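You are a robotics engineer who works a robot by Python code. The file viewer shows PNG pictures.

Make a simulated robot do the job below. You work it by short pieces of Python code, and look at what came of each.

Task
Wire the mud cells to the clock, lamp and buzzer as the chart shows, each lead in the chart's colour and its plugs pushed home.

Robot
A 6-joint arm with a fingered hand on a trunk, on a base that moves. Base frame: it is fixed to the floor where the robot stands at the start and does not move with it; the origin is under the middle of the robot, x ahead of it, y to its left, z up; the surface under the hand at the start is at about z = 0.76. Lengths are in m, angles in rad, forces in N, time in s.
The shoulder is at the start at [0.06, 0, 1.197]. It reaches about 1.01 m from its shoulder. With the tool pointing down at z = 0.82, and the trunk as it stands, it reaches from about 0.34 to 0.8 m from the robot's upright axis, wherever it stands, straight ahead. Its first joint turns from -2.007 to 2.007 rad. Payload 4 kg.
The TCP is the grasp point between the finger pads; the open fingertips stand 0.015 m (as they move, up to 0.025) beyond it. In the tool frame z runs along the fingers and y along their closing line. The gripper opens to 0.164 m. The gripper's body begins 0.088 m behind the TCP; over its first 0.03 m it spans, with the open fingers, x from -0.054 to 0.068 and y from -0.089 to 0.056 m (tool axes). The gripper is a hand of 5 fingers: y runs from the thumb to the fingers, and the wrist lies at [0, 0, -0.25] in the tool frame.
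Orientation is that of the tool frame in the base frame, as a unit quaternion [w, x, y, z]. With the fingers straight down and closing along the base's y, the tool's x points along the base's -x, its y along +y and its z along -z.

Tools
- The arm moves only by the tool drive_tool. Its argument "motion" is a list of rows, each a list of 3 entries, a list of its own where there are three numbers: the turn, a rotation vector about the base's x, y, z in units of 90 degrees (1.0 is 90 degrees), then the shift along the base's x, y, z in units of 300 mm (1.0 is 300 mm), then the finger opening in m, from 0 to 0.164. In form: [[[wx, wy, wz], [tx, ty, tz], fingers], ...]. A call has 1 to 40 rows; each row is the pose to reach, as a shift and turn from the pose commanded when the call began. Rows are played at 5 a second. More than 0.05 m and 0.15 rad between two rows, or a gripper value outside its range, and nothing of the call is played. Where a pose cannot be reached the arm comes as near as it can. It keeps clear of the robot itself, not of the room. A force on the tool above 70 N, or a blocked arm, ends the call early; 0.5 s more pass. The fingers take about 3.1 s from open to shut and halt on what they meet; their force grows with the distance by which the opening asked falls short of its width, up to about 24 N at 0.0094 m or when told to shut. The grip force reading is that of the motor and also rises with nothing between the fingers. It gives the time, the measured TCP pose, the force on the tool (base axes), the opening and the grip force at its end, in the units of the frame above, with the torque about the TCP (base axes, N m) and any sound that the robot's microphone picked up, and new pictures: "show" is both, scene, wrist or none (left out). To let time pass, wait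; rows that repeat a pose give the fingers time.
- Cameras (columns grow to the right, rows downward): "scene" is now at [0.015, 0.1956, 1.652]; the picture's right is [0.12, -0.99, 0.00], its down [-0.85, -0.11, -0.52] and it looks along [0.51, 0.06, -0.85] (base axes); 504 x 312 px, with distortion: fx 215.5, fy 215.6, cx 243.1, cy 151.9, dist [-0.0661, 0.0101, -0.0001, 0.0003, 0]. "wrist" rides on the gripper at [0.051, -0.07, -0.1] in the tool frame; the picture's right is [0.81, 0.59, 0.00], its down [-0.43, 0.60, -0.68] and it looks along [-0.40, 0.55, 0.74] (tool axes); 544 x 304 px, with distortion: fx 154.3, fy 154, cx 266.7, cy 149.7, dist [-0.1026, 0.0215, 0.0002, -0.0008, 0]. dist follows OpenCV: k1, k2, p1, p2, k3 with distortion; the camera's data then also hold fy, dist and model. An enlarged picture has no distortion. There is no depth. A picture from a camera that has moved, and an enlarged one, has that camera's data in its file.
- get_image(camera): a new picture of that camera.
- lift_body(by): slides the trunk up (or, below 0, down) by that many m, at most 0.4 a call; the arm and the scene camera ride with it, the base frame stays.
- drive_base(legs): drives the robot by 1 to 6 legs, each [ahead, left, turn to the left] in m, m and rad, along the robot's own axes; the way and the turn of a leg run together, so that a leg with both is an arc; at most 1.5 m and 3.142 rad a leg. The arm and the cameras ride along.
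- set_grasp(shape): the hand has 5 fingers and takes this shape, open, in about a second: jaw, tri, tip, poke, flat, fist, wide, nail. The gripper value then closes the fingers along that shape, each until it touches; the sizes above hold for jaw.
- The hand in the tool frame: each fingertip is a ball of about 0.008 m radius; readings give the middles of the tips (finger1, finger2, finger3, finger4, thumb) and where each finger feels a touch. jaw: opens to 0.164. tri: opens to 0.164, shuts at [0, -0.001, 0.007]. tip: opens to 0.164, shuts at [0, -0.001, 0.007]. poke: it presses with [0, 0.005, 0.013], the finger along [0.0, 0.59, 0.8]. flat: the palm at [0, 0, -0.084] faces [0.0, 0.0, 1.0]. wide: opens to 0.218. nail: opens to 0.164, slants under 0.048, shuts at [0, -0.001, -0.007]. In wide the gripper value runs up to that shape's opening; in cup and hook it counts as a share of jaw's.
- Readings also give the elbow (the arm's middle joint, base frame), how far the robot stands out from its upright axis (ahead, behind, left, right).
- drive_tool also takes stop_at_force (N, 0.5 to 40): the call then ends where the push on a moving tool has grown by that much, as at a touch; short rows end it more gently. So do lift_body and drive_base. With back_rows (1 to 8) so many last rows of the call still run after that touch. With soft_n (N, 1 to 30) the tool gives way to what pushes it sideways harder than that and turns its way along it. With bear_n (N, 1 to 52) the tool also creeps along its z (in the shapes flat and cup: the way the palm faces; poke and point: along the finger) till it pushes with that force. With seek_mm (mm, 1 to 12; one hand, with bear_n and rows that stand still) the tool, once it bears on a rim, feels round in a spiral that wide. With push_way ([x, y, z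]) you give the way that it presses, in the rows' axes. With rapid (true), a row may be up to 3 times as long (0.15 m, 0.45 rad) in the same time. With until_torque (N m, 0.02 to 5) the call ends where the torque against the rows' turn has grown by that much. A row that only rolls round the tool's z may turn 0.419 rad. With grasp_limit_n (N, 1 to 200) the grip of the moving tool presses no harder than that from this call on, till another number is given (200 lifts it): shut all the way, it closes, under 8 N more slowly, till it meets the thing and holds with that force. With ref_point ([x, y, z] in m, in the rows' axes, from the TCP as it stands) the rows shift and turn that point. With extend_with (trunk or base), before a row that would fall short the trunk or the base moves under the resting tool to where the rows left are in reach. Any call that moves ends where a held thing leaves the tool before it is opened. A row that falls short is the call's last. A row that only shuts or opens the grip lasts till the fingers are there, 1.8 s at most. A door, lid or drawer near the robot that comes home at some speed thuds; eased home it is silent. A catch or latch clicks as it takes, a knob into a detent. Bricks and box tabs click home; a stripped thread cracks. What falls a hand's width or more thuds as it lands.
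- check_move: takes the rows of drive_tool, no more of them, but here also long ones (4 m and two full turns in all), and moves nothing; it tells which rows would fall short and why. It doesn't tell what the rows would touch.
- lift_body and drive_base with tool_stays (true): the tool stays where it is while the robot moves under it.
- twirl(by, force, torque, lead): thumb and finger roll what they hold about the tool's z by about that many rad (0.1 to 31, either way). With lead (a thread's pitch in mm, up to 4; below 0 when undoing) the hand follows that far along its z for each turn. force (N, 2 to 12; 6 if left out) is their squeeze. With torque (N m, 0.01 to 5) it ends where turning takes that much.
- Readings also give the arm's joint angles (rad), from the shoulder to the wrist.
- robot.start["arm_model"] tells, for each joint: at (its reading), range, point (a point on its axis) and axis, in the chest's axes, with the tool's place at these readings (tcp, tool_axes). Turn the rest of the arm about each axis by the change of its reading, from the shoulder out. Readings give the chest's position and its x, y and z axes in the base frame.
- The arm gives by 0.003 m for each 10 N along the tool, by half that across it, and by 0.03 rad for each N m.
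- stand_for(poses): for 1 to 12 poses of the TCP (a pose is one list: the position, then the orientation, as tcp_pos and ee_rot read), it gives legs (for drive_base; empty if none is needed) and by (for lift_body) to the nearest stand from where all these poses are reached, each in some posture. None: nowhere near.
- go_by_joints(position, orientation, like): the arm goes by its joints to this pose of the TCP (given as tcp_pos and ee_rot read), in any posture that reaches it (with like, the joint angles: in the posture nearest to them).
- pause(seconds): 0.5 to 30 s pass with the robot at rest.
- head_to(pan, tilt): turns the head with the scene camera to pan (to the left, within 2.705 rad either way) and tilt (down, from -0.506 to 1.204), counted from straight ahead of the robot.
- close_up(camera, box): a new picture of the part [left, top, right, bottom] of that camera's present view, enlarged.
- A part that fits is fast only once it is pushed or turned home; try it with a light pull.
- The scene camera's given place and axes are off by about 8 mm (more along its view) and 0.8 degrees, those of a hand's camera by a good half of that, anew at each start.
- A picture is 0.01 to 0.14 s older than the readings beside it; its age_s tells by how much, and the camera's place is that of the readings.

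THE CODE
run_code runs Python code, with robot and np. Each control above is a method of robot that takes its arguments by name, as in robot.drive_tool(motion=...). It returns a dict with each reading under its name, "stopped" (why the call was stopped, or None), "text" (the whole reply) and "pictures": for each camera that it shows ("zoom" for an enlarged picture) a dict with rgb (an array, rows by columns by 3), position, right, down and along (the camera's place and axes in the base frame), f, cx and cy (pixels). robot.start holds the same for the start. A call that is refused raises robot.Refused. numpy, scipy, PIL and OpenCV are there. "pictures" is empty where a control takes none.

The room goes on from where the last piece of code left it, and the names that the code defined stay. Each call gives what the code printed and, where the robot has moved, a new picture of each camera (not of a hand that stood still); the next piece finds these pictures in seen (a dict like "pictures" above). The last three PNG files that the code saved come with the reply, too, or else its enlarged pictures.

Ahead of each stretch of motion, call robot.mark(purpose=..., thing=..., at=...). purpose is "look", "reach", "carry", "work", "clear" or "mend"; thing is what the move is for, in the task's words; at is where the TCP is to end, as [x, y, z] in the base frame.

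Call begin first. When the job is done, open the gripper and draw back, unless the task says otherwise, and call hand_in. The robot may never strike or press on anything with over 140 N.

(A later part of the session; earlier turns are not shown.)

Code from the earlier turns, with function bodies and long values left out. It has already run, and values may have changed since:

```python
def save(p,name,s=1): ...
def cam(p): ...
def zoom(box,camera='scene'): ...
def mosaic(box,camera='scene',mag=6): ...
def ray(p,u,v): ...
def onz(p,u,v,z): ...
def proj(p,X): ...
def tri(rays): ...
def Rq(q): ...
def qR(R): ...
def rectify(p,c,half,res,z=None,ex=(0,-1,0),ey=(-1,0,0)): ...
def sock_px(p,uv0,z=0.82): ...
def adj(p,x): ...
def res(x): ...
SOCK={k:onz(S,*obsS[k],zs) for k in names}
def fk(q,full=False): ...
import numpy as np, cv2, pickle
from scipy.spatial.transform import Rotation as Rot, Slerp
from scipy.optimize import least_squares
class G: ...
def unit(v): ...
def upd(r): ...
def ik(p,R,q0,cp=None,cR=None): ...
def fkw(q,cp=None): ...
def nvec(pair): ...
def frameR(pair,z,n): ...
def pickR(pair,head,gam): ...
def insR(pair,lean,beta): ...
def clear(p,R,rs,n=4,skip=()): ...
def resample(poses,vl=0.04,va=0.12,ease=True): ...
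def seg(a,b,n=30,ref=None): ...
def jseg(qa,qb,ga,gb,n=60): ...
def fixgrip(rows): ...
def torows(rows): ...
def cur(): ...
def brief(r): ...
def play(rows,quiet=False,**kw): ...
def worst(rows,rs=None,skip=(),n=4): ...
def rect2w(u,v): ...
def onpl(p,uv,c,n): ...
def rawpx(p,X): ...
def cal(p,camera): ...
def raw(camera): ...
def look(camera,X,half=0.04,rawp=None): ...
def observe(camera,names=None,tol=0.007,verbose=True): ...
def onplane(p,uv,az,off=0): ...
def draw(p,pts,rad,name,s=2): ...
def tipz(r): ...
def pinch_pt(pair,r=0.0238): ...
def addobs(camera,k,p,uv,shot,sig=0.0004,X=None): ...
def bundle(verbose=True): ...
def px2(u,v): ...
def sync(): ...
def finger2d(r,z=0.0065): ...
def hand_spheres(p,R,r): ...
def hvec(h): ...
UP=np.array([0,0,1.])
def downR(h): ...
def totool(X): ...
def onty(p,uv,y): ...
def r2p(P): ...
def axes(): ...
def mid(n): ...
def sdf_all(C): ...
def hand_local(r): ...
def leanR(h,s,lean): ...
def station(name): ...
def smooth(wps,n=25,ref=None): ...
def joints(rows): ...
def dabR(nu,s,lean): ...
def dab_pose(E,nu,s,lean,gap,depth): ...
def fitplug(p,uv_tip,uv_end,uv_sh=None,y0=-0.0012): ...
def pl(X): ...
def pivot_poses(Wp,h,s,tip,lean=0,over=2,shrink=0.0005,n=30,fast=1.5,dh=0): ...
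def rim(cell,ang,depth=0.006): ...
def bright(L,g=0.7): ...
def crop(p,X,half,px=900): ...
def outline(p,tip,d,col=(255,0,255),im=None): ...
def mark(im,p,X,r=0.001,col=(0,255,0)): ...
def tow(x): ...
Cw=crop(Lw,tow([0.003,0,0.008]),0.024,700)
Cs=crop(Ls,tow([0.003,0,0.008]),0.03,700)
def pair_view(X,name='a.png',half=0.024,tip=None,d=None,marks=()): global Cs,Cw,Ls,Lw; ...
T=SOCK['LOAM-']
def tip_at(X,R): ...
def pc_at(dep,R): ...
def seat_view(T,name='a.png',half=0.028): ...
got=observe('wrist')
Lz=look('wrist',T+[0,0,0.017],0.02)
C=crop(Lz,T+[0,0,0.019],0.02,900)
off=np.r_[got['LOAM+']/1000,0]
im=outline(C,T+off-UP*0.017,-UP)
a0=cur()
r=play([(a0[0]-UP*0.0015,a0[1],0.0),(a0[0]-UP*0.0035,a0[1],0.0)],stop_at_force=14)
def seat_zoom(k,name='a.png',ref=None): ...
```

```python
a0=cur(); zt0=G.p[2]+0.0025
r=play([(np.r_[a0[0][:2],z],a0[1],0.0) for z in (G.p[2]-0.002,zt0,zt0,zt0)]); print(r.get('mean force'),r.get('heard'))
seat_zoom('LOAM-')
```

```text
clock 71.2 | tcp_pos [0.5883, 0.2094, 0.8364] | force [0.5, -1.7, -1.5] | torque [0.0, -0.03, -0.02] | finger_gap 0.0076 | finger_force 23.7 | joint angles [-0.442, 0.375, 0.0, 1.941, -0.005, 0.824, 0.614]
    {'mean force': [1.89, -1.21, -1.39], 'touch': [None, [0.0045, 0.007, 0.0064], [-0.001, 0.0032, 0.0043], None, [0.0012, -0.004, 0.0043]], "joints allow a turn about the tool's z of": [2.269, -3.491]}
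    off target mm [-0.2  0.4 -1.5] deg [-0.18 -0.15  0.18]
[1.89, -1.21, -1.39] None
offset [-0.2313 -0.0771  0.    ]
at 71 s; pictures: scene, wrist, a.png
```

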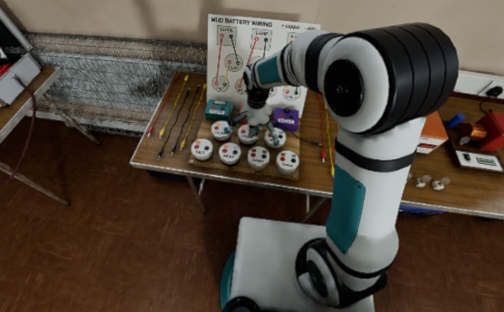

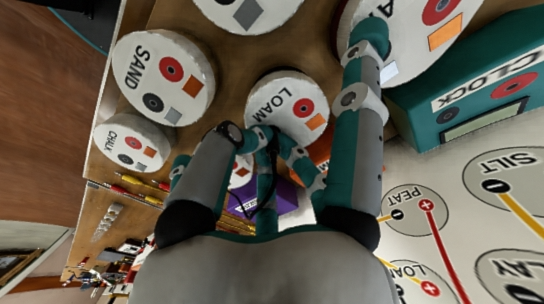

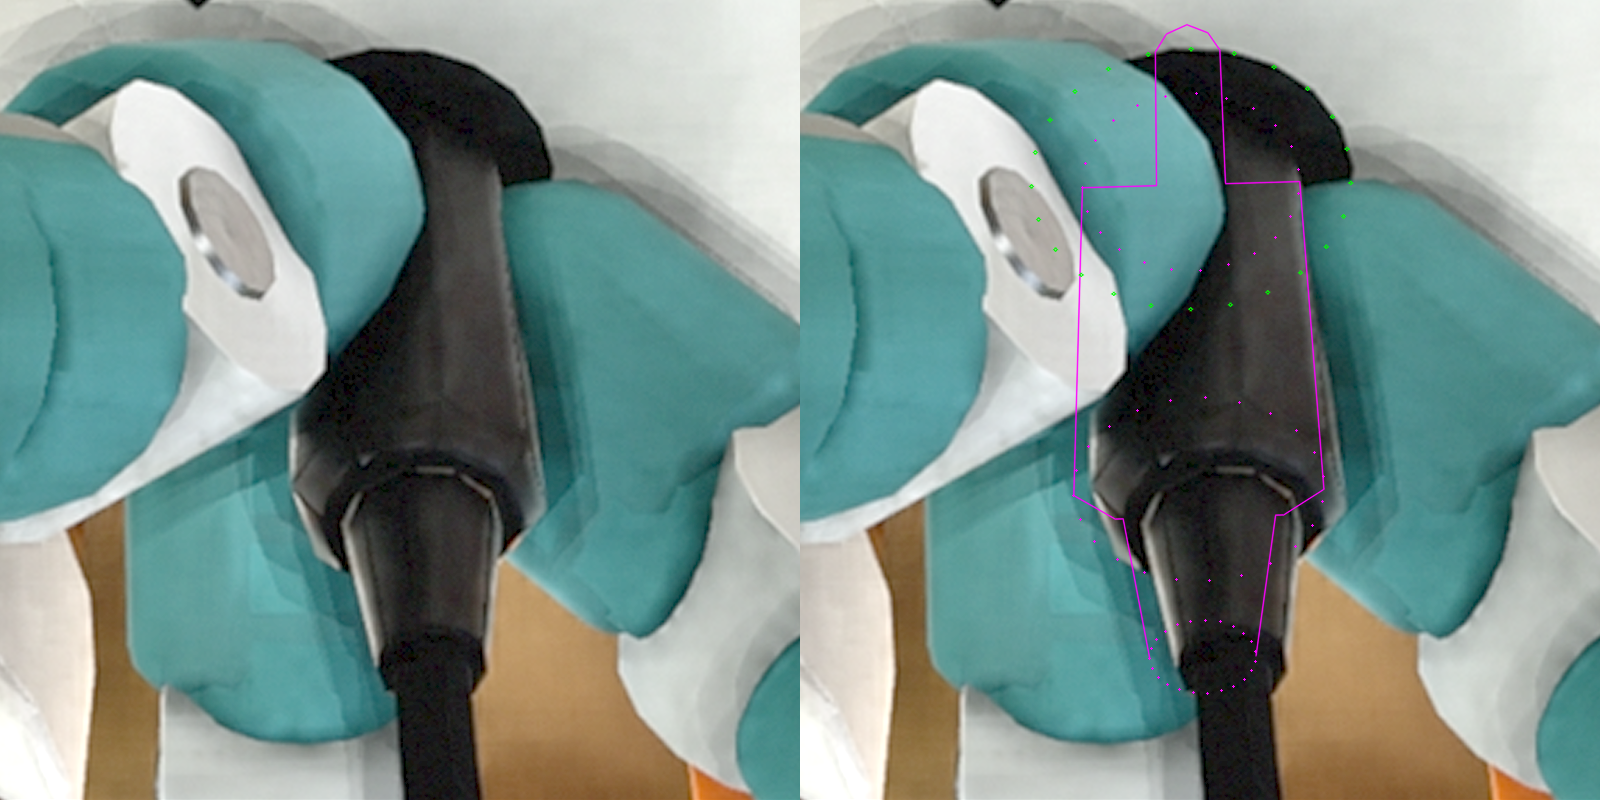

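```python
a0=cur(); b0=(a0[0]+UP*0.0016,a0[1],0.0)
r=play([b0]*3); F=r['mean force'][2]
if F<-3:
    robot.mark(purpose='clear',thing='black lead, plug in LOAM minus',at=[0.59,0.19,0.91])
    p=b0[0]-UP*0.001
    r=play([(p,b0[1],0.014),(p+UP*0.002,b0[1],0.03),(p+UP*0.012,b0[1],0.034),(p+UP*0.03,b0[1],0.034),(p+UP*0.05,b0[1],0.034),(p+UP*0.06,b0[1],0.034)]); print(G.tips)
    G.done.append('LOAM-')
Lb=bright(look('scene',[0.60,0.08,0.82],0.14)); save(Lb,'b.png',2); seat_view(T)
```

```text
clock 71.9 | tcp_pos [0.5888, 0.2078, 0.837] | force [1.3, -3.4, -4.7] | torque [0.0, -0.03, -0.06] | finger_gap 0.0076 | finger_force 23.6 | joint angles [-0.442, 0.375, 0.0, 1.941, -0.005, 0.826, 0.616]
    {'mean force': [1.33, -2.48, -5.34], 'touch': [None, [0.005, 0.006, 0.0061], [-0.0007, 0.0036, 0.0035], None, [0.0012, -0.0039, 0.0042]], "joints allow a turn about the tool's z of": [2.269, -3.491]}
    off target mm [ 0.3 -1.2 -2.5] deg [-0.25 -0.06  0.18]
clock 73.6 | tcp_pos [0.5895, 0.2098, 0.8995] | force [-0.2, -0.4, 0.5] | torque [-0.04, 0.02, 0.04] | finger_gap 0.0343 | finger_force 0.1 | joint angles [-0.442, 0.281, 0.0, 1.899, -0.003, 0.962, 0.614]
    {"joints allow a turn about the tool's z of": [2.269, -3.491]}
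    off target mm [1.  0.8 1. ] deg [-0.18 -0.15  0.18]
[[ 0.112  -0.0361 -0.0099]
 [ 0.0147  0.0202  0.0069]
 [-0.0152  0.0192  0.006 ]
 [-0.1105 -0.0358 -0.0087]
 [ 0.0003 -0.0252  0.0058]]
at 74 s; pictures: scene, wrist, b.png, a.png
```

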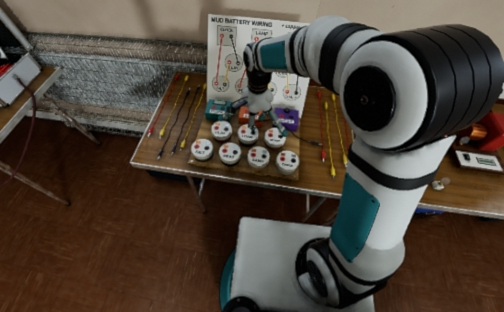

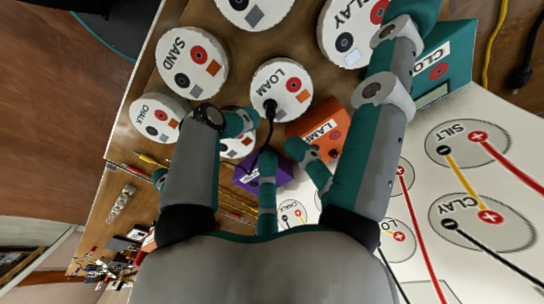

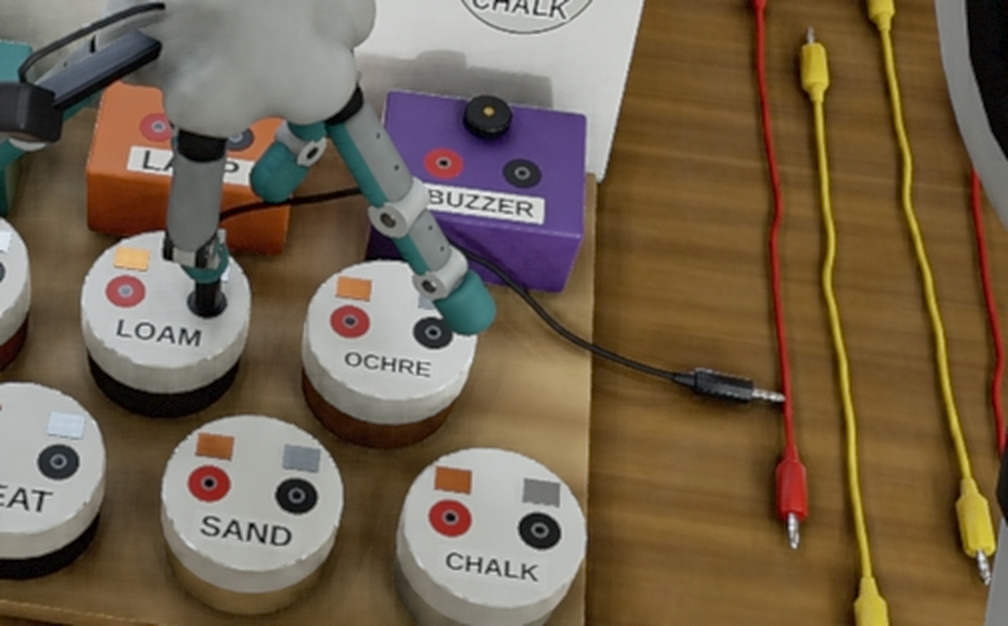

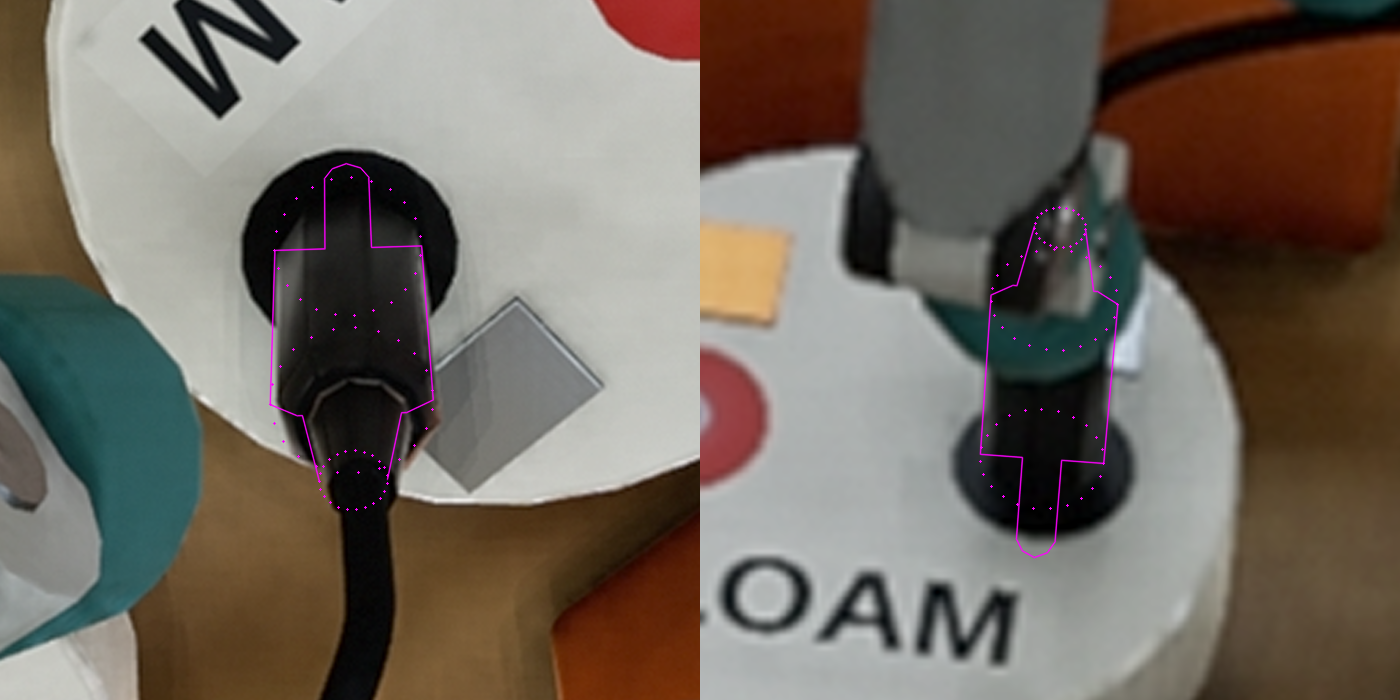

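```python
lib9=r'''
ZP=0.7667
def colmask(im,col):
    f=im.astype(np.float32); R_,G_,B_=f[...,0],f[...,1],f[...,2]; s=R_+G_+B_+1
    if col=='red': return np.clip(((R_-np.maximum(G_,B_))/(R_+8)-0.5)/0.15,0,1)
    if col=='yellow': return np.clip((G_/(R_+3)-0.70)/0.07,0,1)*np.clip(((G_-B_)/(G_+5)-0.45)/0.15,0,1)
    return np.clip((14-(R_-B_))/8,0,1)*np.clip((110-s/3)/30,0,1)*np.clip((14-(G_-R_))/8,0,1)
def fit_flat(p,tip,head,col,rng=0.006,z=ZP):
    """a lying plug's pin tip and heading, by its coloured body in picture p"""
    c=np.r_[(tip-hvec(head)*0.03)[:2],z]; res=0.0002; im,X=rectify(p,c,0.045,res); m=colmask(im,col); n=m.shape[0]
    f=im.astype(np.float32); wood=np.clip(((f[...,0]-f[...,2])/(f[...,0]+5)-0.3)/0.15,0,1)*(1-m)
    sc=cv2.GaussianBlur(m-wood,(0,0),1.5); view=unit(c-p['position']); sh=view[:2]/-view[2]
    S_,T_=np.meshgrid(np.arange(0.012,0.056,0.0005),np.arange(-0.009,0.0091,0.0005))
    def score(x):
        h=hvec(x[2])[:2]; l=np.array([-h[1],h[0]]); w=0.0059*np.hypot(1,sh@l); ext=0.004*abs(sh@h)
        rad=np.where(S_<0.017-ext,0,np.where(S_<0.0445+ext,w,w*np.interp(S_,[0.045,0.0546],[0.62,0.42])))
        wt=np.clip((rad-np.abs(T_))/0.0005+0.5,0,1)*(rad>0)
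        P=x[:2]-S_[...,None]*h+T_[...,None]*l
        u=((c[1]-P[...,1])/res+(n-1)/2).astype(np.float32); v=((c[0]-P[...,0])/res+(n-1)/2).astype(np.float32)
        return -(cv2.remap(sc,u,v,cv2.INTER_LINEAR)*wt).sum()
    from scipy.optimize import minimize
    best=None
    for dx in (-rng/2,0,rng/2):
        for dy in (-rng/2,0,rng/2):
            x0=np.array([(tip[0]+dx)*1000,(tip[1]+dy)*1000,head])
            s=minimize(lambda x:score(x*[.001,.001,1]),x0,method='Nelder-Mead',options=dict(initial_simplex=np.vstack([x0,x0+np.diag([2,2,4])]),xatol=0.05,fatol=0.1))
            if best is None or s.fun<best.fun: best=s
    return np.r_[best.x[:2]/1000,z],float(best.x[2])
def flat_view(camera,tip,head,col,name='a.png',fit=True):
    c=tip-hvec(head)*0.028; L=look(camera,c,0.036)
    if fit: tip,head=fit_flat(L,tip,head,col)
    C=crop(bright(L,0.75),c,0.04,700); save(np.hstack([C['rgb'],outline(C,tip,hvec(head))]),name); print(camera,'tip',tip,'head',round(head,1)); G.C=C
    return tip,head
def pick_pose(tip,head,s,back=0.0155,lean=0,dyaw=0):
    R=leanR(head+dyaw,s,lean); c=tip-hvec(head)*(0.017+back); c[2]=G.zt+0.0085
    return (c-R.apply([0,-0.0012,0.0063]),R,0.028)
def up(x,h,g=None): return (x[0]+UP*h,x[1],x[2] if g is None else g)
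def ok(rows,rs=None,lim=2,skip=(),n=3):
    w=worst(rows,rs=rs,skip=skip,n=n); j=joints(rows); print(len(rows),'rows',w,{k:(tuple(map(float,v)) if isinstance(v,tuple) else v) for k,v in j.items()})
    return w[0][0]>=lim and j['err']<0.002 and max(j['step'])<0.45 and j['j6'][0]>0.12
def recentre():
    """keep my idea of the commanded pose near to what is measured in free air"""
    G.cpos=G.cpos+0.35*(G.p-G.cpos); G.cRt=Rot.from_rotvec(0.35*(G.R*G.cRt.inv()).as_rotvec())*G.cRt
def rim_edge(cell,nu): return mid(cell)+hvec(nu)*0.0392
'''
open('lib9.py','w').write(lib9); exec(lib9)
t0=onz(Lb,*px2(784,398),ZP); b0=onz(Lb,*px2(675,378),ZP); hd=np.degrees(np.arctan2(*(t0-b0)[[1,0]])); print(t0,b0,hd)
tipB,hB=flat_view('scene',t0,hd,'black')
G.spare='out'
for dy in (0,-5,-10):
    for ln in (0,3): print(dy,ln,worst([up(pick_pose(tipB,hB,-1,lean=ln,dyaw=dy),z) for z in (0,0.03)],skip=('tips',)))
G.spare='both'
for nu in (-100,-90,-80,-70):
    print(nu,[clear(*dab_pose(rim_edge('OCHRE',nu),nu,-1,19,0.0078,dp)[:2],0.014,4) for dp in (0.018,)])
```

```text
[ 0.6091 -0.067   0.7667] [ 0.6142 -0.0153  0.7667] -95.62423616628413
scene tip [ 0.6064 -0.0681  0.7667] head -99.4
0 0 [(1.8, 'OCHRE', 'spare0', 0), (3.3, 'board', 'spare0', 0), (12.9, 'table', 'fin1', 0), (38.3, 'BUZZER', 'spare0', 0)]
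0 3 [(2.7, 'OCHRE', 'spare0', 0), (9.1, 'board', 'spare0', 0), (10.5, 'table', 'spare3', 0), (39.3, 'BUZZER', 'spare0', 0)]
-5 0 [(3.3, 'board', 'spare0', 0), (3.4, 'OCHRE', 'spare0', 0), (12.9, 'table', 'fin1', 0), (31.4, 'BUZZER', 'spare0', 0)]
-5 3 [(4.3, 'OCHRE', 'spare0', 0), (9.1, 'board', 'spare0', 0), (10.5, 'table', 'spare3', 0), (32.8, 'BUZZER', 'spare0', 0)]
-10 0 [(3.3, 'board', 'spare0', 0), (7.7, 'OCHRE', 'spare0', 0), (12.9, 'table', 'fin1', 0), (24.5, 'BUZZER', 'spare0', 0)]
-10 3 [(8.4, 'OCHRE', 'spare0', 0), (9.1, 'board', 'spare0', 0), (10.5, 'table', 'spare3', 0), (26.0, 'BUZZER', 'spare0', 0)]
-100 [[(0.6, 'OCHRE', 'tip1'), (5.9, 'board', 'spare3'), (8.8, 'table', 'spare3'), (11.5, 'CHALK', 'fin4')]]
-90 [[(0.6, 'OCHRE', 'tip1'), (8.8, 'table', 'spare3'), (15.3, 'plug LOAM-', 'spare0'), (16.0, 'board', 'tip2')]]
-80 [[(0.6, 'OCHRE', 'tip1'), (8.8, 'table', 'spare3'), (13.3, 'BUZZER', 'fin2'), (16.0, 'board', 'tip2')]]
-70 [[(0.6, 'OCHRE', 'tip1'), (1.7, 'BUZZER', 'fin2'), (8.8, 'table', 'spare3'), (16.0, 'board', 'tip2')]]
at 74 s; pictures: a.png
```

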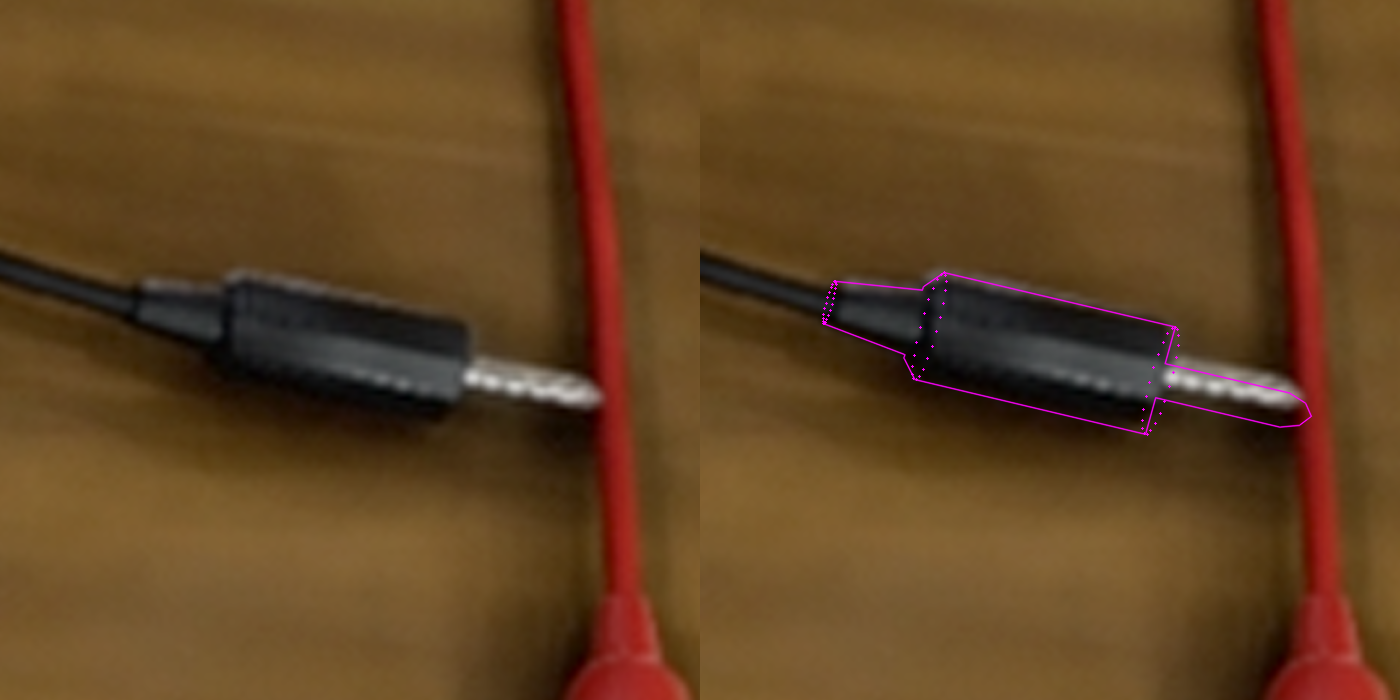

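```python
def by_px(C,a,b,z=None):
    t=onz(C,*a,z or ZP); e=onz(C,*b,z or ZP); h=float(np.degrees(np.arctan2(*(t-e)[[1,0]]))); print('tip',t,'head',round(h,1),'len',np.linalg.norm(t-e).round(4)); return t,h
tipB,hB=by_px(G.C,(603,397),(135,302))
G.spare='out'; pk=pick_pose(tipB,hB,-1,lean=3,dyaw=-7); a0=cur()
robot.mark(purpose='reach',thing='second plug of the black lead',at=[float(v) for v in pk[0]])
rows=resample(smooth([a0,(np.array([0.595,0.19,0.935]),a0[1],0.034),(np.r_[pk[0][0],pk[0][1]+0.03,0.92],pk[1],0.028),up(pk,0.07),up(pk,0.018)]),vl=0.04)
assert ok(rows); r=play(rows); recentre()
flat_view('wrist',tipB,hB,'black',fit=False);
```

```text
tip [ 0.6089 -0.0674  0.7667] head -97.0 len 0.0529
11 rows [(3.6, 'OCHRE', 'spare0', 10), (17.2, 'table', 'tip2', 10), (27.1, 'board', 'spare0', 10)] {'err': 0.0, 'step': [0.09, 0.06, 0.03, 0.01, 0.08, 0.08], 'j6': (0.69, 1.03), 'j7': (0.07, 0.59), 'end': [0.11, 0.42, 2.02, 0.08, 0.69, 0.07]}
clock 76.2 | tcp_pos [0.6145, -0.0354, 0.7923] | force [0.2, 0.4, 0.2] | torque [-0.02, -0.01, -0.01] | finger_gap 0.028 | finger_force 0.0 | joint angles [0.103, 0.414, 0.0, 2.03, 0.08, 0.691, 0.08]
    {"joints allow a turn about the tool's z of": [2.793, -2.967]}
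    off target mm [ 0.5  0.4 -1. ] deg [-0.14 -0.02  0.11]
wrist tip [ 0.6089 -0.0674  0.7667] head -97.0
at 76 s; pictures: scene, wrist, a.png
```

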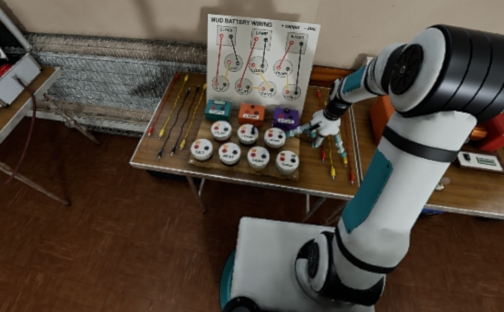

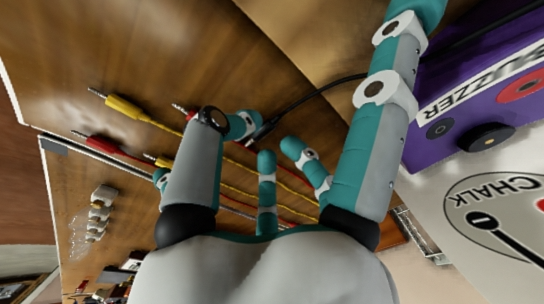

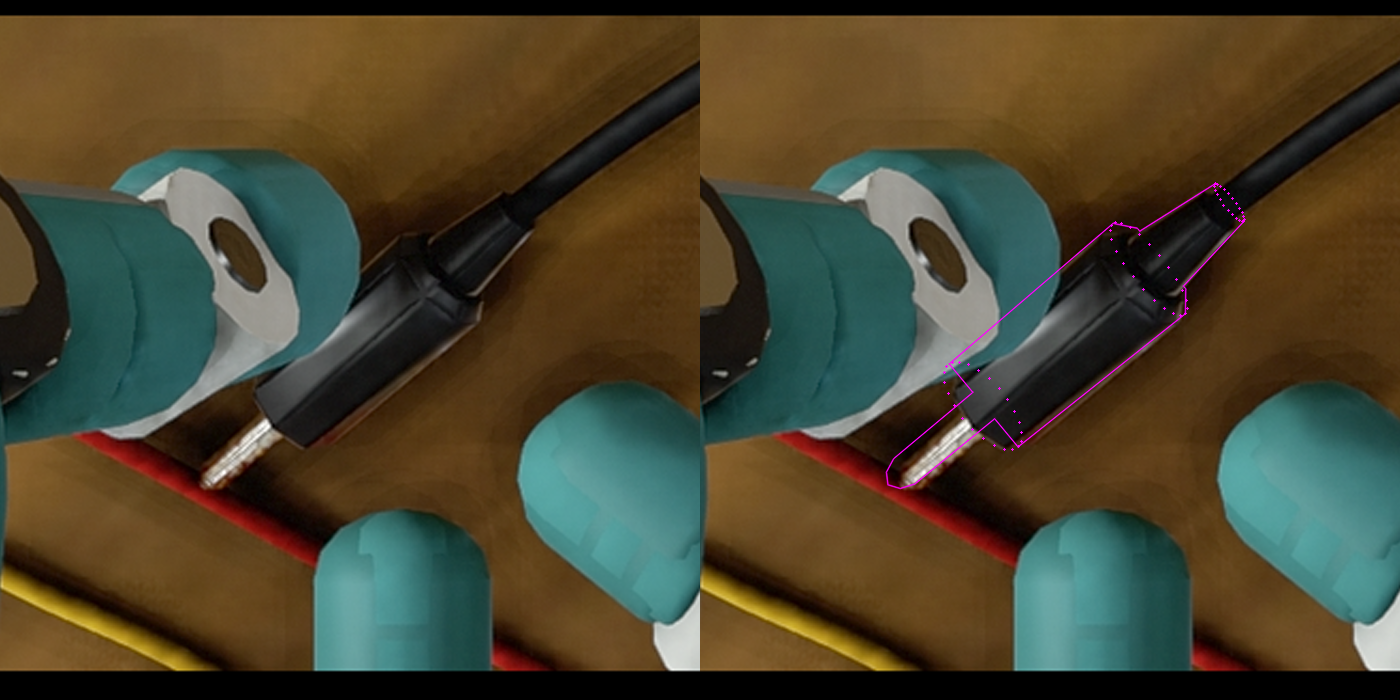

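```python
tipB,hB=by_px(G.C,(201,489),(517,209))
sh=onz(G.C,277,418,ZP); print('pin',np.linalg.norm(sh-tipB))
lib10=r'''
PROF=[(0,0),(0.001,0.0013),(0.003,0.002),(0.016,0.002),(0.016,0.006),(0.0422,0.006),(0.044,0.0042),(0.044,0.0038),(0.053,0.0025)]
LP=0.053
def pick_pose(tip,head,s,back=0.0155,lean=0,dyaw=0):
    R=leanR(head+dyaw,s,lean); c=tip-hvec(head)*(0.016+back); c[2]=G.zt+0.0085
    return (c-R.apply([0,-0.0012,0.0063]),R,0.028)
def grab(pk,limit=4.5):
    e=(G.p-G.cpos)*[1,1,0]; pk=(pk[0]-e,pk[1],pk[2])
    r=play([up(pk,0.009),up(pk,0.003),up(pk,-0.004)],stop_at_force=2.5)
    tz=tow(G.tips[[1,2,4]])[:,2]; print('   tips z',tz)
    G.cpos=np.r_[pk[0][:2],G.p[2]]; G.cRt=pk[1]
    r=play([(G.cpos,G.cRt,G.cg),(G.cpos,G.cRt,0.0),(G.cpos,G.cRt,0.0)],grasp_limit_n=limit,bear_n=3)
    G.cpos=np.r_[pk[0][:2],G.p[2]-0.001]; G.cRt=pk[1]
    print('   tips',G.tips[[1,2,4]].tolist(),'z',tow(G.tips[[1,2,4]])[:,2]); return r
'''
open('lib10.py','w').write(lib10); exec(lib10)
pk=pick_pose(tipB,hB,-1,lean=3,dyaw=-6); print(clear(pk[0],pk[1],0.022,skip=('tips',)))
nu=-86; E=rim_edge('OCHRE',nu)
r=grab(pk)
Lw=bright(look('wrist',tow([0,0,0.009]),0.03)); save(Lw,'a.png',2)
```

```text
tip [ 0.6107 -0.067   0.7667] head -94.9 len 0.0526
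pin 0.014523838137845588
[(2.9, 'OCHRE', 'spare0'), (9.1, 'board', 'spare0'), (10.5, 'table', 'spare3'), (35.7, 'BUZZER', 'spare0')]
clock 77.7 | stopped stopped in row 3: the force on the tool changed by as much as was asked; the commanded pose now lies on the row's line, as far along as the tool got | tcp_pos [0.6147, -0.0362, 0.7767] | force [0.5, -1.2, 0.6] | torque [-0.01, -0.06, 0.01] | finger_gap 0.0282 | finger_force 0.0 | joint angles [0.103, 0.447, 0.0, 2.028, 0.079, 0.661, 0.03]
    {'touch': [None, None, [-0.0152, 0.0137, 0.0163], None, None], "joints allow a turn about the tool's z of": [2.967, -2.967], 'stopped in row 3': "the force on the tool changed by as much as was asked; the commanded pose now lies on the row's line, as far along as the tool got"}
    off target mm [0.5 0.2 5.4] deg [-0.32 -0.08 -0.23]
   tips z [0.7723 0.7687 0.7706]
clock 79.6 | tcp_pos [0.6142, -0.0372, 0.7759] | force [-1.6, 0.6, 1.5] | torque [0.07, -0.01, 0.02] | finger_gap 0.0093 | finger_force 4.4 | joint angles [0.103, 0.449, 0.0, 2.028, 0.08, 0.66, 0.026]
    {'mean force': [0.38, -0.31, 1.7], 'touch': [[0.1007, -0.0331, 0.0061], [0.0049, 0.0068, 0.0065], [-0.0068, 0.007, 0.0094], None, [-0.0006, -0.007, 0.0069]], "joints allow a turn about the tool's z of": [2.967, -2.967]}
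    off target mm [ 0.  -0.8 -0.8] deg [-0.16 -0.1  -0.23]
   tips [[0.0073, 0.0102, 0.0055], [-0.0072, 0.0096, 0.0058], [0.0001, -0.0118, 0.0061]] z [0.7708 0.7698 0.7698]
at 80 s; pictures: scene, wrist, a.png
```

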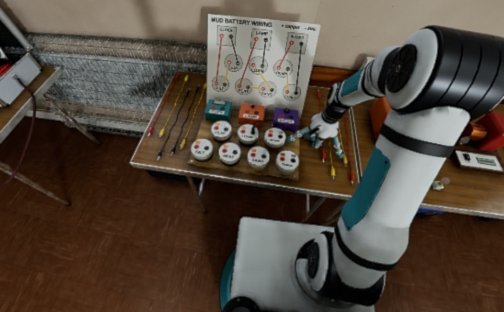

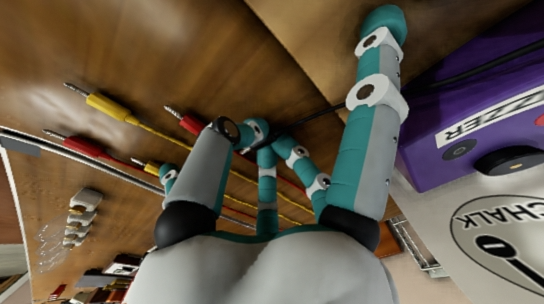

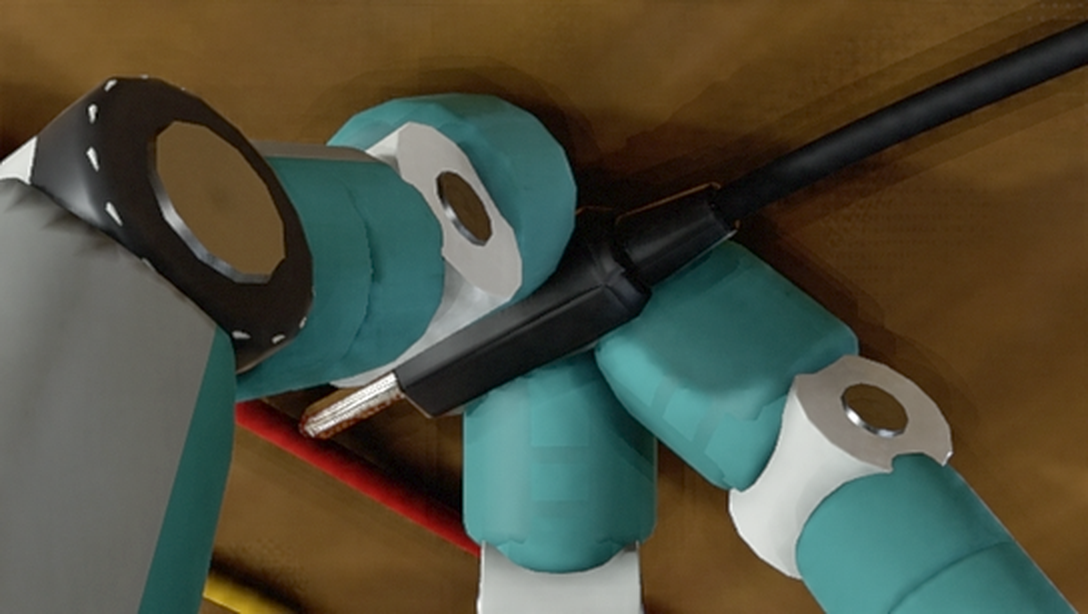

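```python
print([onty(Lw,px2(*uv),-0.001).round(4) for uv in ((303,431),(726,207))])
G.spare='both'; a0=cur(); d0=dab_pose(E,nu,-1,19,0.0078,-0.013)
robot.mark(purpose='work',thing='black lead, second plug: tip it upright on the rim of the ochre cell',at=[float(v) for v in dab_pose(E,nu,-1,19,0.0078,0.018)[0]])
wps=[a0,(a0[0]+[0.002,-0.003,0.035],leanR(-101,-1,9),0.0),(a0[0]*0.6+d0[0]*0.4+[0,0,0.055],dabR(nu,-1,17),0.0),up(d0,0.016),d0]
rows=[up(a0,0.005)]+resample(smooth([up(a0,0.005)]+wps[1:]),vl=0.035)
assert ok(rows[1:],rs=0.013); r=play(rows); recentre(); print(G.tips)
Lw=bright(look('wrist',tow([0,0,0.009]),0.035)); draw(Lw,[rim_edge('OCHRE',a_) for a_ in range(-180,0,15)],0.0005,'a.png'); observe('wrist')
```

```text
[array([-0.0323, -0.001 ,  0.0104]), array([ 0.022 , -0.001 ,  0.0071])]
7 rows [(5.2, 'OCHRE', 'spare0', 0), (9.9, 'table', 'spare3', 0), (14.3, 'board', 'spare0', 0)] {'err': 0.0, 'step': [0.06, 0.04, 0.03, 0.1, 0.08, 0.09], 'j6': (0.7, 0.9), 'j7': (-0.14, -0.06), 'end': [0.01, 0.32, 2.07, 0.45, 0.83, -0.09]}
clock 81.7 | tcp_pos [0.592, 0.0763, 0.8402] | force [-0.8, 0.5, 0.2] | torque [-0.02, 0.03, -0.01] | finger_gap 0.0092 | finger_force 4.6 | joint angles [0.009, 0.311, 0.0, 2.072, 0.445, 0.84, -0.077]
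    {'touch': [None, [0.0051, 0.0079, 0.0063], [-0.0059, 0.0076, 0.0067], None, [0.0, -0.0051, 0.0067]], "joints allow a turn about the tool's z of": [2.967, -2.793]}
    off target mm [1.2 1.1 1.6] deg [-0.14  0.39 -0.01]
[[ 0.0962 -0.0305  0.0024]
 [ 0.0073  0.0102  0.0055]
 [-0.0079  0.0104  0.0057]
 [-0.0977 -0.0318  0.0011]
 [ 0.0001 -0.0118  0.0061]]
wrist {'CHALK+': [0.4, -0.2], 'CHALK-': [0.4, 0.0], 'OCHRE+': [-0.3, -0.5], 'OCHRE-': [-0.2, -0.2], 'LAMP+': [-1.5, -1.3], 'LAMP-': [-1.3, -1.0]}
at 82 s; pictures: scene, wrist, a.png
```

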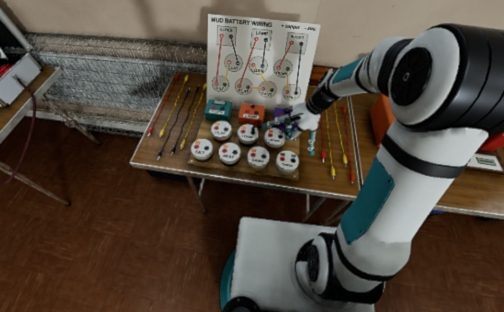

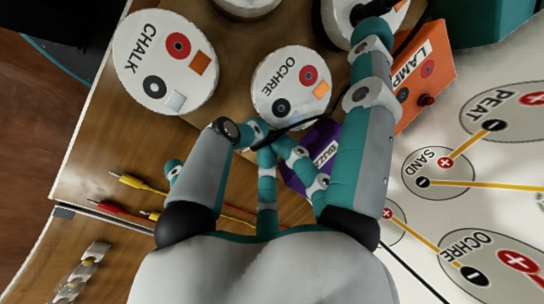

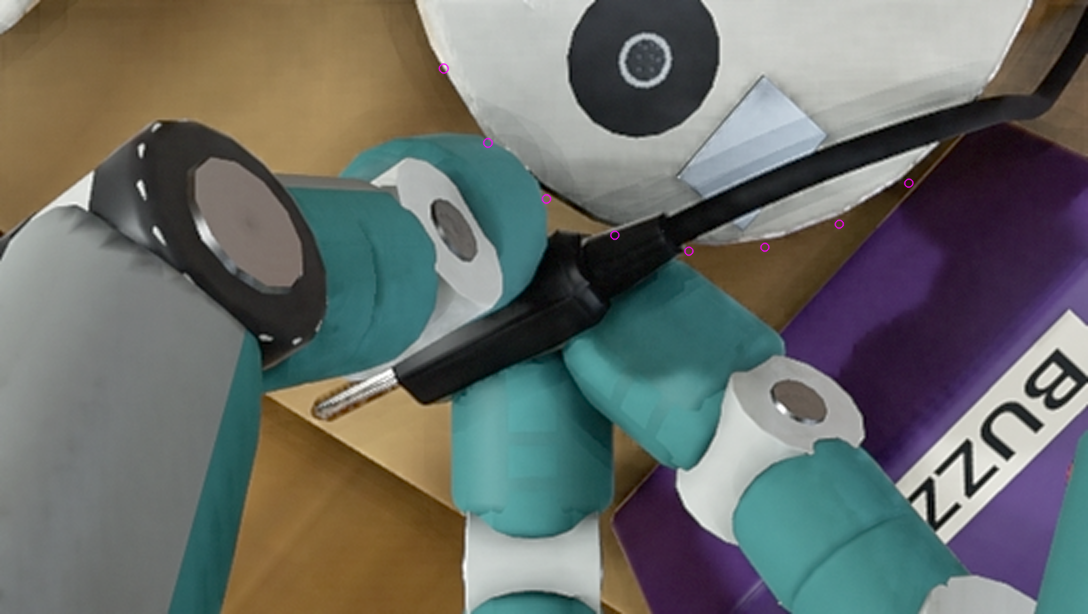

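```python
def dab(E,nu,s,lean=19,gap=0.0072,depth=0.018):
    e=(G.p-G.cpos)*[1,1,0]
    rows=[dab_pose(E,nu,s,lean,gap,dp) for dp in np.linspace(-0.007,depth,5)]; rows=[(p-e,R,g) for p,R,g in rows]
    r=play(rows,stop_at_force=10); print('   tips',G.tips[[1,2,4]].tolist()); return r
def hand_view(name='a.png',half=0.034,c=(0,0,0.01)):
    global Lw,Cw
    Lw=bright(look('wrist',tow(c),half*1.1),0.7); Cw=crop(Lw,tow(c),half,800); save(Cw,name)
r=dab(E,nu,-1); hand_view()
```

```text
clock 83.5 | tcp_pos [0.59, 0.0755, 0.8095] | force [0.2, 0.1, 4.3] | torque [-0.03, 0.0, 0.04] | finger_gap 0.0093 | finger_force 4.3 | joint angles [0.012, 0.367, 0.0, 2.089, 0.482, 0.768, -0.131]
    {'touch': [None, [0.0048, 0.0073, 0.0056], [-0.0042, 0.0062, 0.0072], None, [0.0005, -0.0056, 0.0057]], "joints allow a turn about the tool's z of": [3.142, -2.793]}
    off target mm [-0.1  0.5  1.9] deg [-0.21 -0.25 -0.12]
   tips [[0.0065, 0.0085, 0.0062], [-0.0069, 0.0096, 0.0056], [0.0004, -0.0095, 0.0055]]
at 84 s; pictures: scene, wrist, a.png
```

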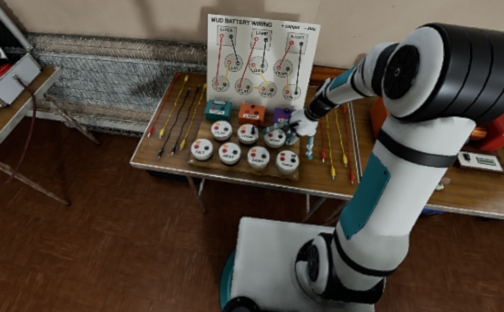

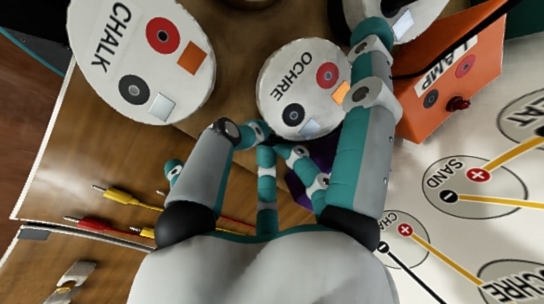

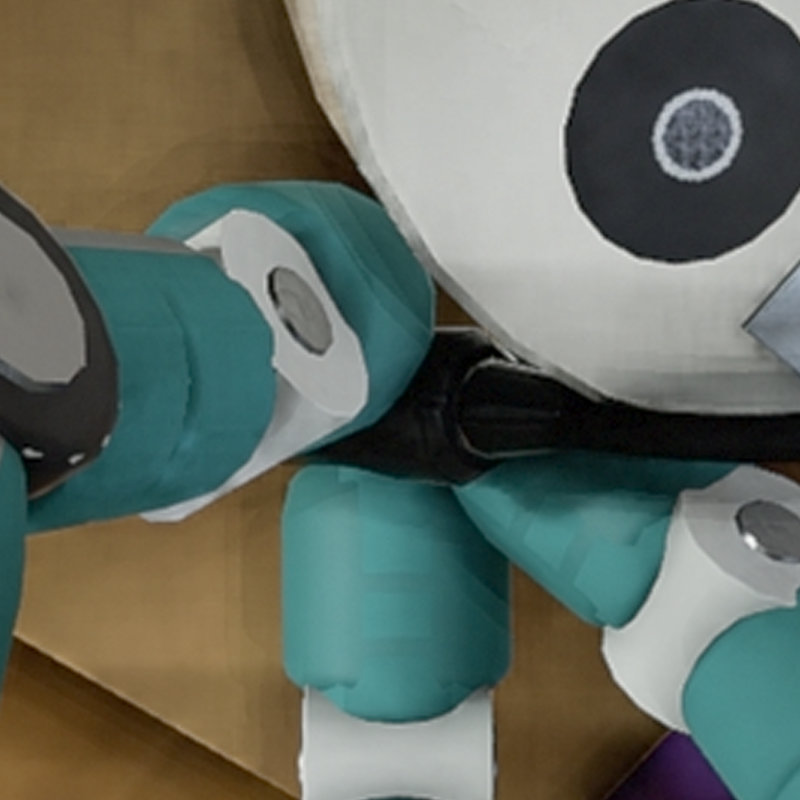

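```python
def onty2(C,uv,y=-0.0005): return onty(C,uv,y)
for uv in ((588,425),(495,410)): print(onty2(Cw,uv))
e_t=onty2(Cw,(588,425)); dg=unit(np.array([0,-0.0005,0.007])-e_t); tg=e_t+dg*LP; print(tg,np.degrees(np.arcsin(dg[2])))
pair_view(tow([-0.004,0,0.012]),half=0.03,tip=tow(tg),d=G.R.apply(dg))
```

```text
[ 0.0175 -0.0005 -0.0067]
[ 0.0096 -0.0005  0.0009]
[-0.0242 -0.0005  0.0259] 38.02537668400651
at 84 s; pictures: a.png
```

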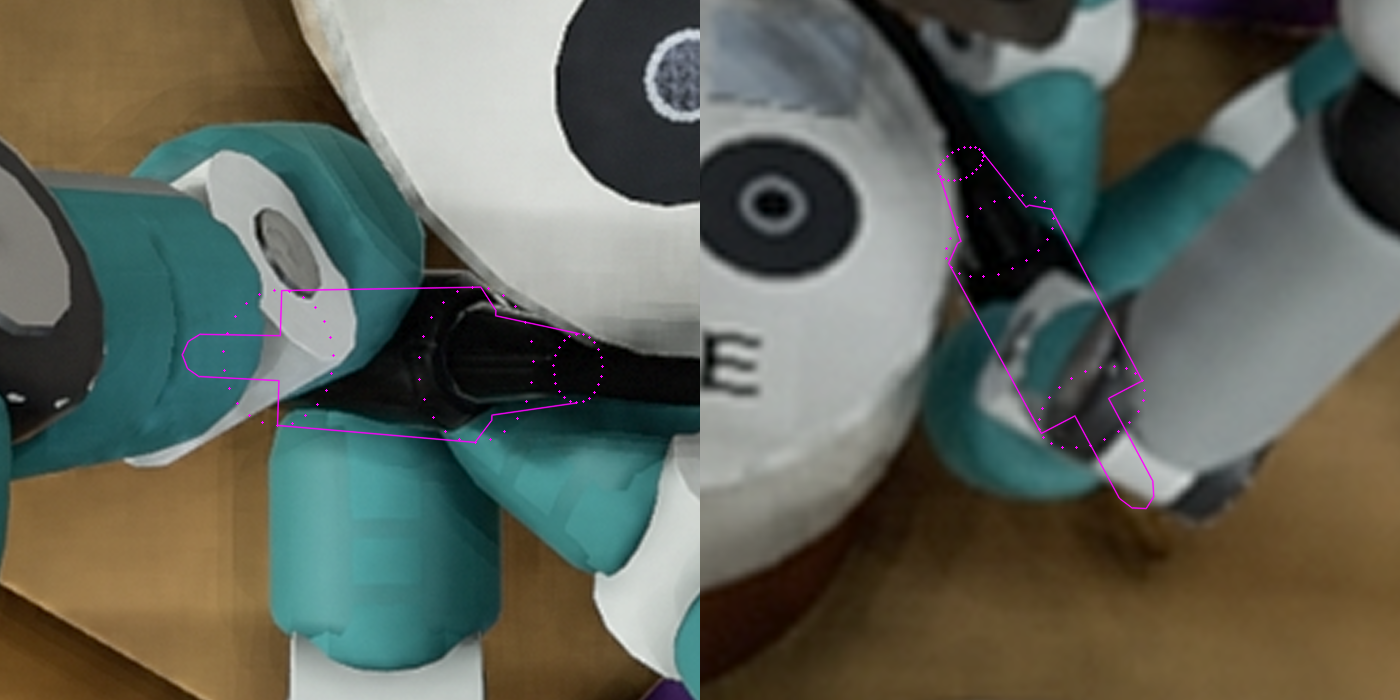

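```python
def fit_pose(obs,tip0,d0,y0=-0.0003,x0=None):
    """obs: (picture, distance from the pin's tip, pixel, sigma in m); result in the tool frame"""
    def f(x):
        tip=x[:3]; d=unit(d0+x[3:]); r=[]
        for C,s,uv,sg in obs:
            o,dr=ray(C,*uv); r+=list(np.cross(tow(tip-d*s)-o,dr)/sg)
        q=tip+d*((np.array([0,0,0.0055])-tip)@d)
        return r+[(q[1]-y0)/0.0012,x[3:]@d0*10]+([(q[0]-x0)/0.002] if x0 is not None else [])
    s=least_squares(f,np.r_[tip0,0,0,0],x_scale=[.001]*3+[.03]*3); tip=s.x[:3]; d=unit(d0+s.x[3:]); q=tip+d*((np.array([0,0,0.0055])-tip)@d)
    print('tip',tip.round(4),'dir',d.round(3),'down',np.degrees(np.arctan2(d[2],abs(d[0]))).round(1),'side',np.degrees(np.arcsin(d[1])).round(1),'at pinch',q.round(4),'pinch to tip',np.linalg.norm(q-tip).round(4),'res',np.abs(s.fun).max().round(1))
    return tip,d
tp_t,d_t=fit_pose([(Cs,0,(465,558),0.001),(Cw,LP,(550,362),0.0008),(Cw,0.044,(473,352),0.0008),(Cs,LP,(272,182),0.0015)],tg,dg)
pair_view(tow([-0.004,0,0.012]),half=0.03,tip=tow(tp_t),d=G.R.apply(d_t))
ex,ey=axes(); Wp=mid('BUZZER')-ex*0.018+ey*0.0512-UP*0.007; h=np.degrees(np.arctan2(-ey[1],-ey[0]))
print(Wp,h,worst(pivot_poses(Wp,h,-1,tp_t,0),rs=0.012))
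```

```text
tip [-0.0285 -0.0038  0.028 ] dir [-0.817 -0.095  0.568] down 34.8 side -5.4 at pinch [ 0.0013 -0.0003  0.0073] pinch to tip 0.0364 res 0.7
[0.6716 0.1402 0.814 ] -92.1930711761285 [(5.4, 'LAMP', 'tip1', 0), (9.2, 'BUZZER', 'spare3', 0), (18.6, 'LOAM', 'spare0', 0), (28.2, 'OCHRE', 'spare3', 0)]
at 84 s; pictures: a.png
```

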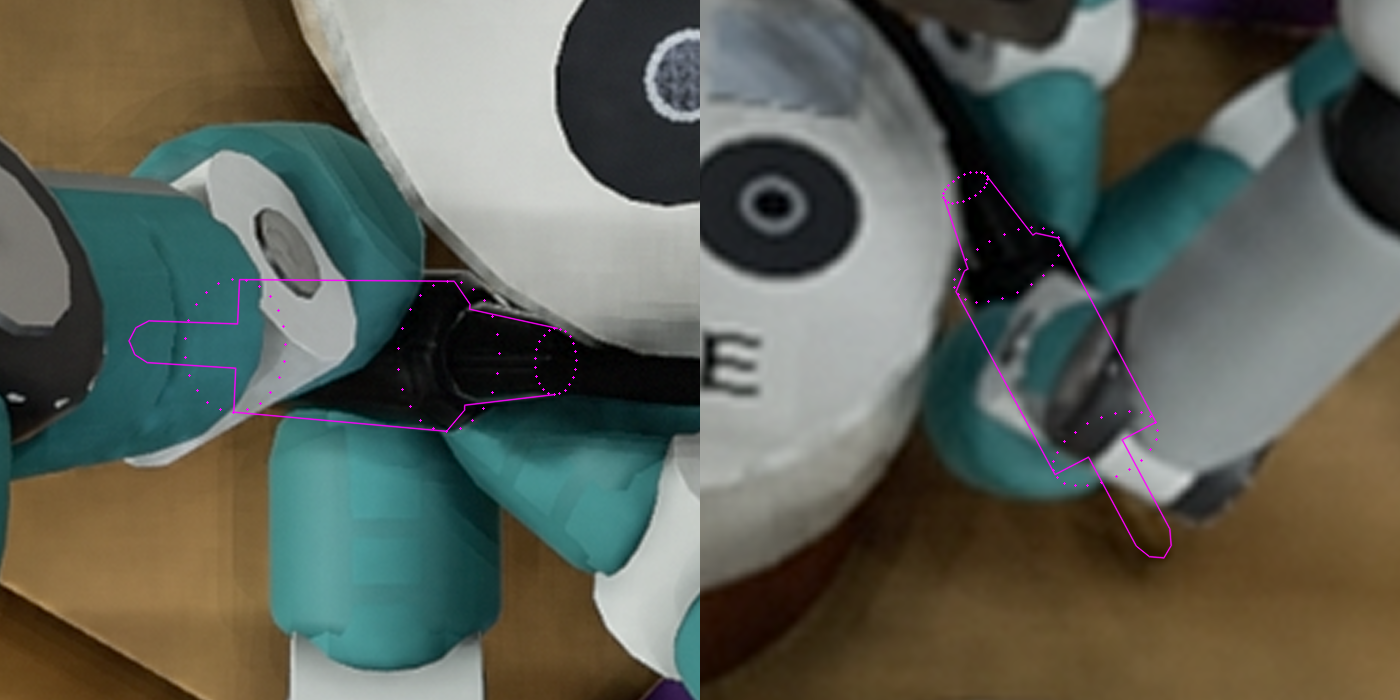

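```python
lib11=r'''
def pinch_of(tip,d): return tip+d*((np.array([0,0,0.0055])-tip)@d)
def sweep_poses(Wp,h,tip,d,over=1,push=0.001,n=9,lean=0):
    pc=pinch_of(tip,d); v=tip-pc; R0=downR(h+np.degrees(np.arctan2(v[1],v[0]))); rho=np.linalg.norm(v)-0.002
    a0=np.degrees(np.arcsin(v[2]/np.linalg.norm(v)))+lean; out=[]
    for u in np.linspace(0,1,n):
        ph=np.radians(a0+(90+over-a0)*u); R=Rot.from_rotvec(np.cross(UP,hvec(h))*np.radians(lean*max(0,1-1.5*u)))*R0
        c=Wp+hvec(h)*push+(rho-0.0005*min(1,3*u))*(-np.cos(ph)*hvec(h)+np.sin(ph)*UP)
        out.append((c-R.apply(pc),R,G.cg))
    return out
def face(box,side,along,depth=0.007):
    """a point for the pin's round end at a box's face, and the heading into that face"""
    ex,ey=axes(); n={'L':ey,'R':-ey,'F':-ex}[side]; t=ey if side=='F' else ex
    return mid(box)+n*((0.037 if side=='F' else 0.0495)+0.002)+t*along-UP*depth,float(np.degrees(np.arctan2(-n[1],-n[0])))
def rimpt(cell,ang,depth=0.007): return mid(cell)+hvec(ang)*0.041-UP*depth,ang+180
def back(x,h,d): return (x[0]-hvec(h)*d,x[1],x[2])
'''
open('lib11.py','w').write(lib11); exec(lib11)
Wp,h=face('BUZZER','L',-0.015); arc=sweep_poses(Wp,h,tp_t,d_t); print(worst(arc,rs=0.012))
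pre=back(arc[0],h,0.006); a0=cur(); nv=hvec(nu)
robot.mark(purpose='work',thing='black lead, second plug: swing it upright against the buzzer box',at=[float(v) for v in arc[-1][0]])
wps=[a0,(a0[0]+nv*0.005+UP*0.05,dabR(nu,-1,9),0.0),(np.r_[(pre[0]*0.8+a0[0]*0.2)[:2],0.872],pre[1],0.0),pre]
rows=resample(smooth(wps),vl=0.025); assert ok(rows[1:],rs=0.012); r=play(rows); recentre(); print(G.tips)
pair_view(tow([-0.008,0,0.014]),half=0.032,tip=tow(tp_t),d=G.R.apply(d_t),marks=[Wp]); Lb=bright(look('scene',[0.62,0.17,0.85],0.12)); save(Lb,'b.png',2)
```

```text
[(5.3, 'LAMP', 'tip1', 0), (6.3, 'BUZZER', 'spare3', 0), (12.0, 'LOAM', 'spare0', 0), (33.7, 'OCHRE', 'fin4', 0)]
9 rows [(1.9, 'plug LOAM-', 'spare0', 3), (4.8, 'LAMP', 'tip1', 8), (5.8, 'OCHRE', 'tip1', 0)] {'err': 0.0, 'step': [0.06, 0.06, 0.07, 0.14, 0.03, 0.16], 'j6': (0.79, 0.94), 'j7': (0.03, 0.24), 'end': [-0.31, 0.53, 1.69, 0.0, 0.92, 0.24]}
Traceback (most recent call last):
  File "code75", line 23, in <module>
    rows=resample(smooth(wps),vl=0.025); assert ok(rows[1:],rs=0.012); r=play(rows); recentre(); print(G.tips)
                                                ~~^^^^^^^^^^^^^^^^^^^
AssertionError
at 84 s; pictures: none, as the robot has not moved
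```

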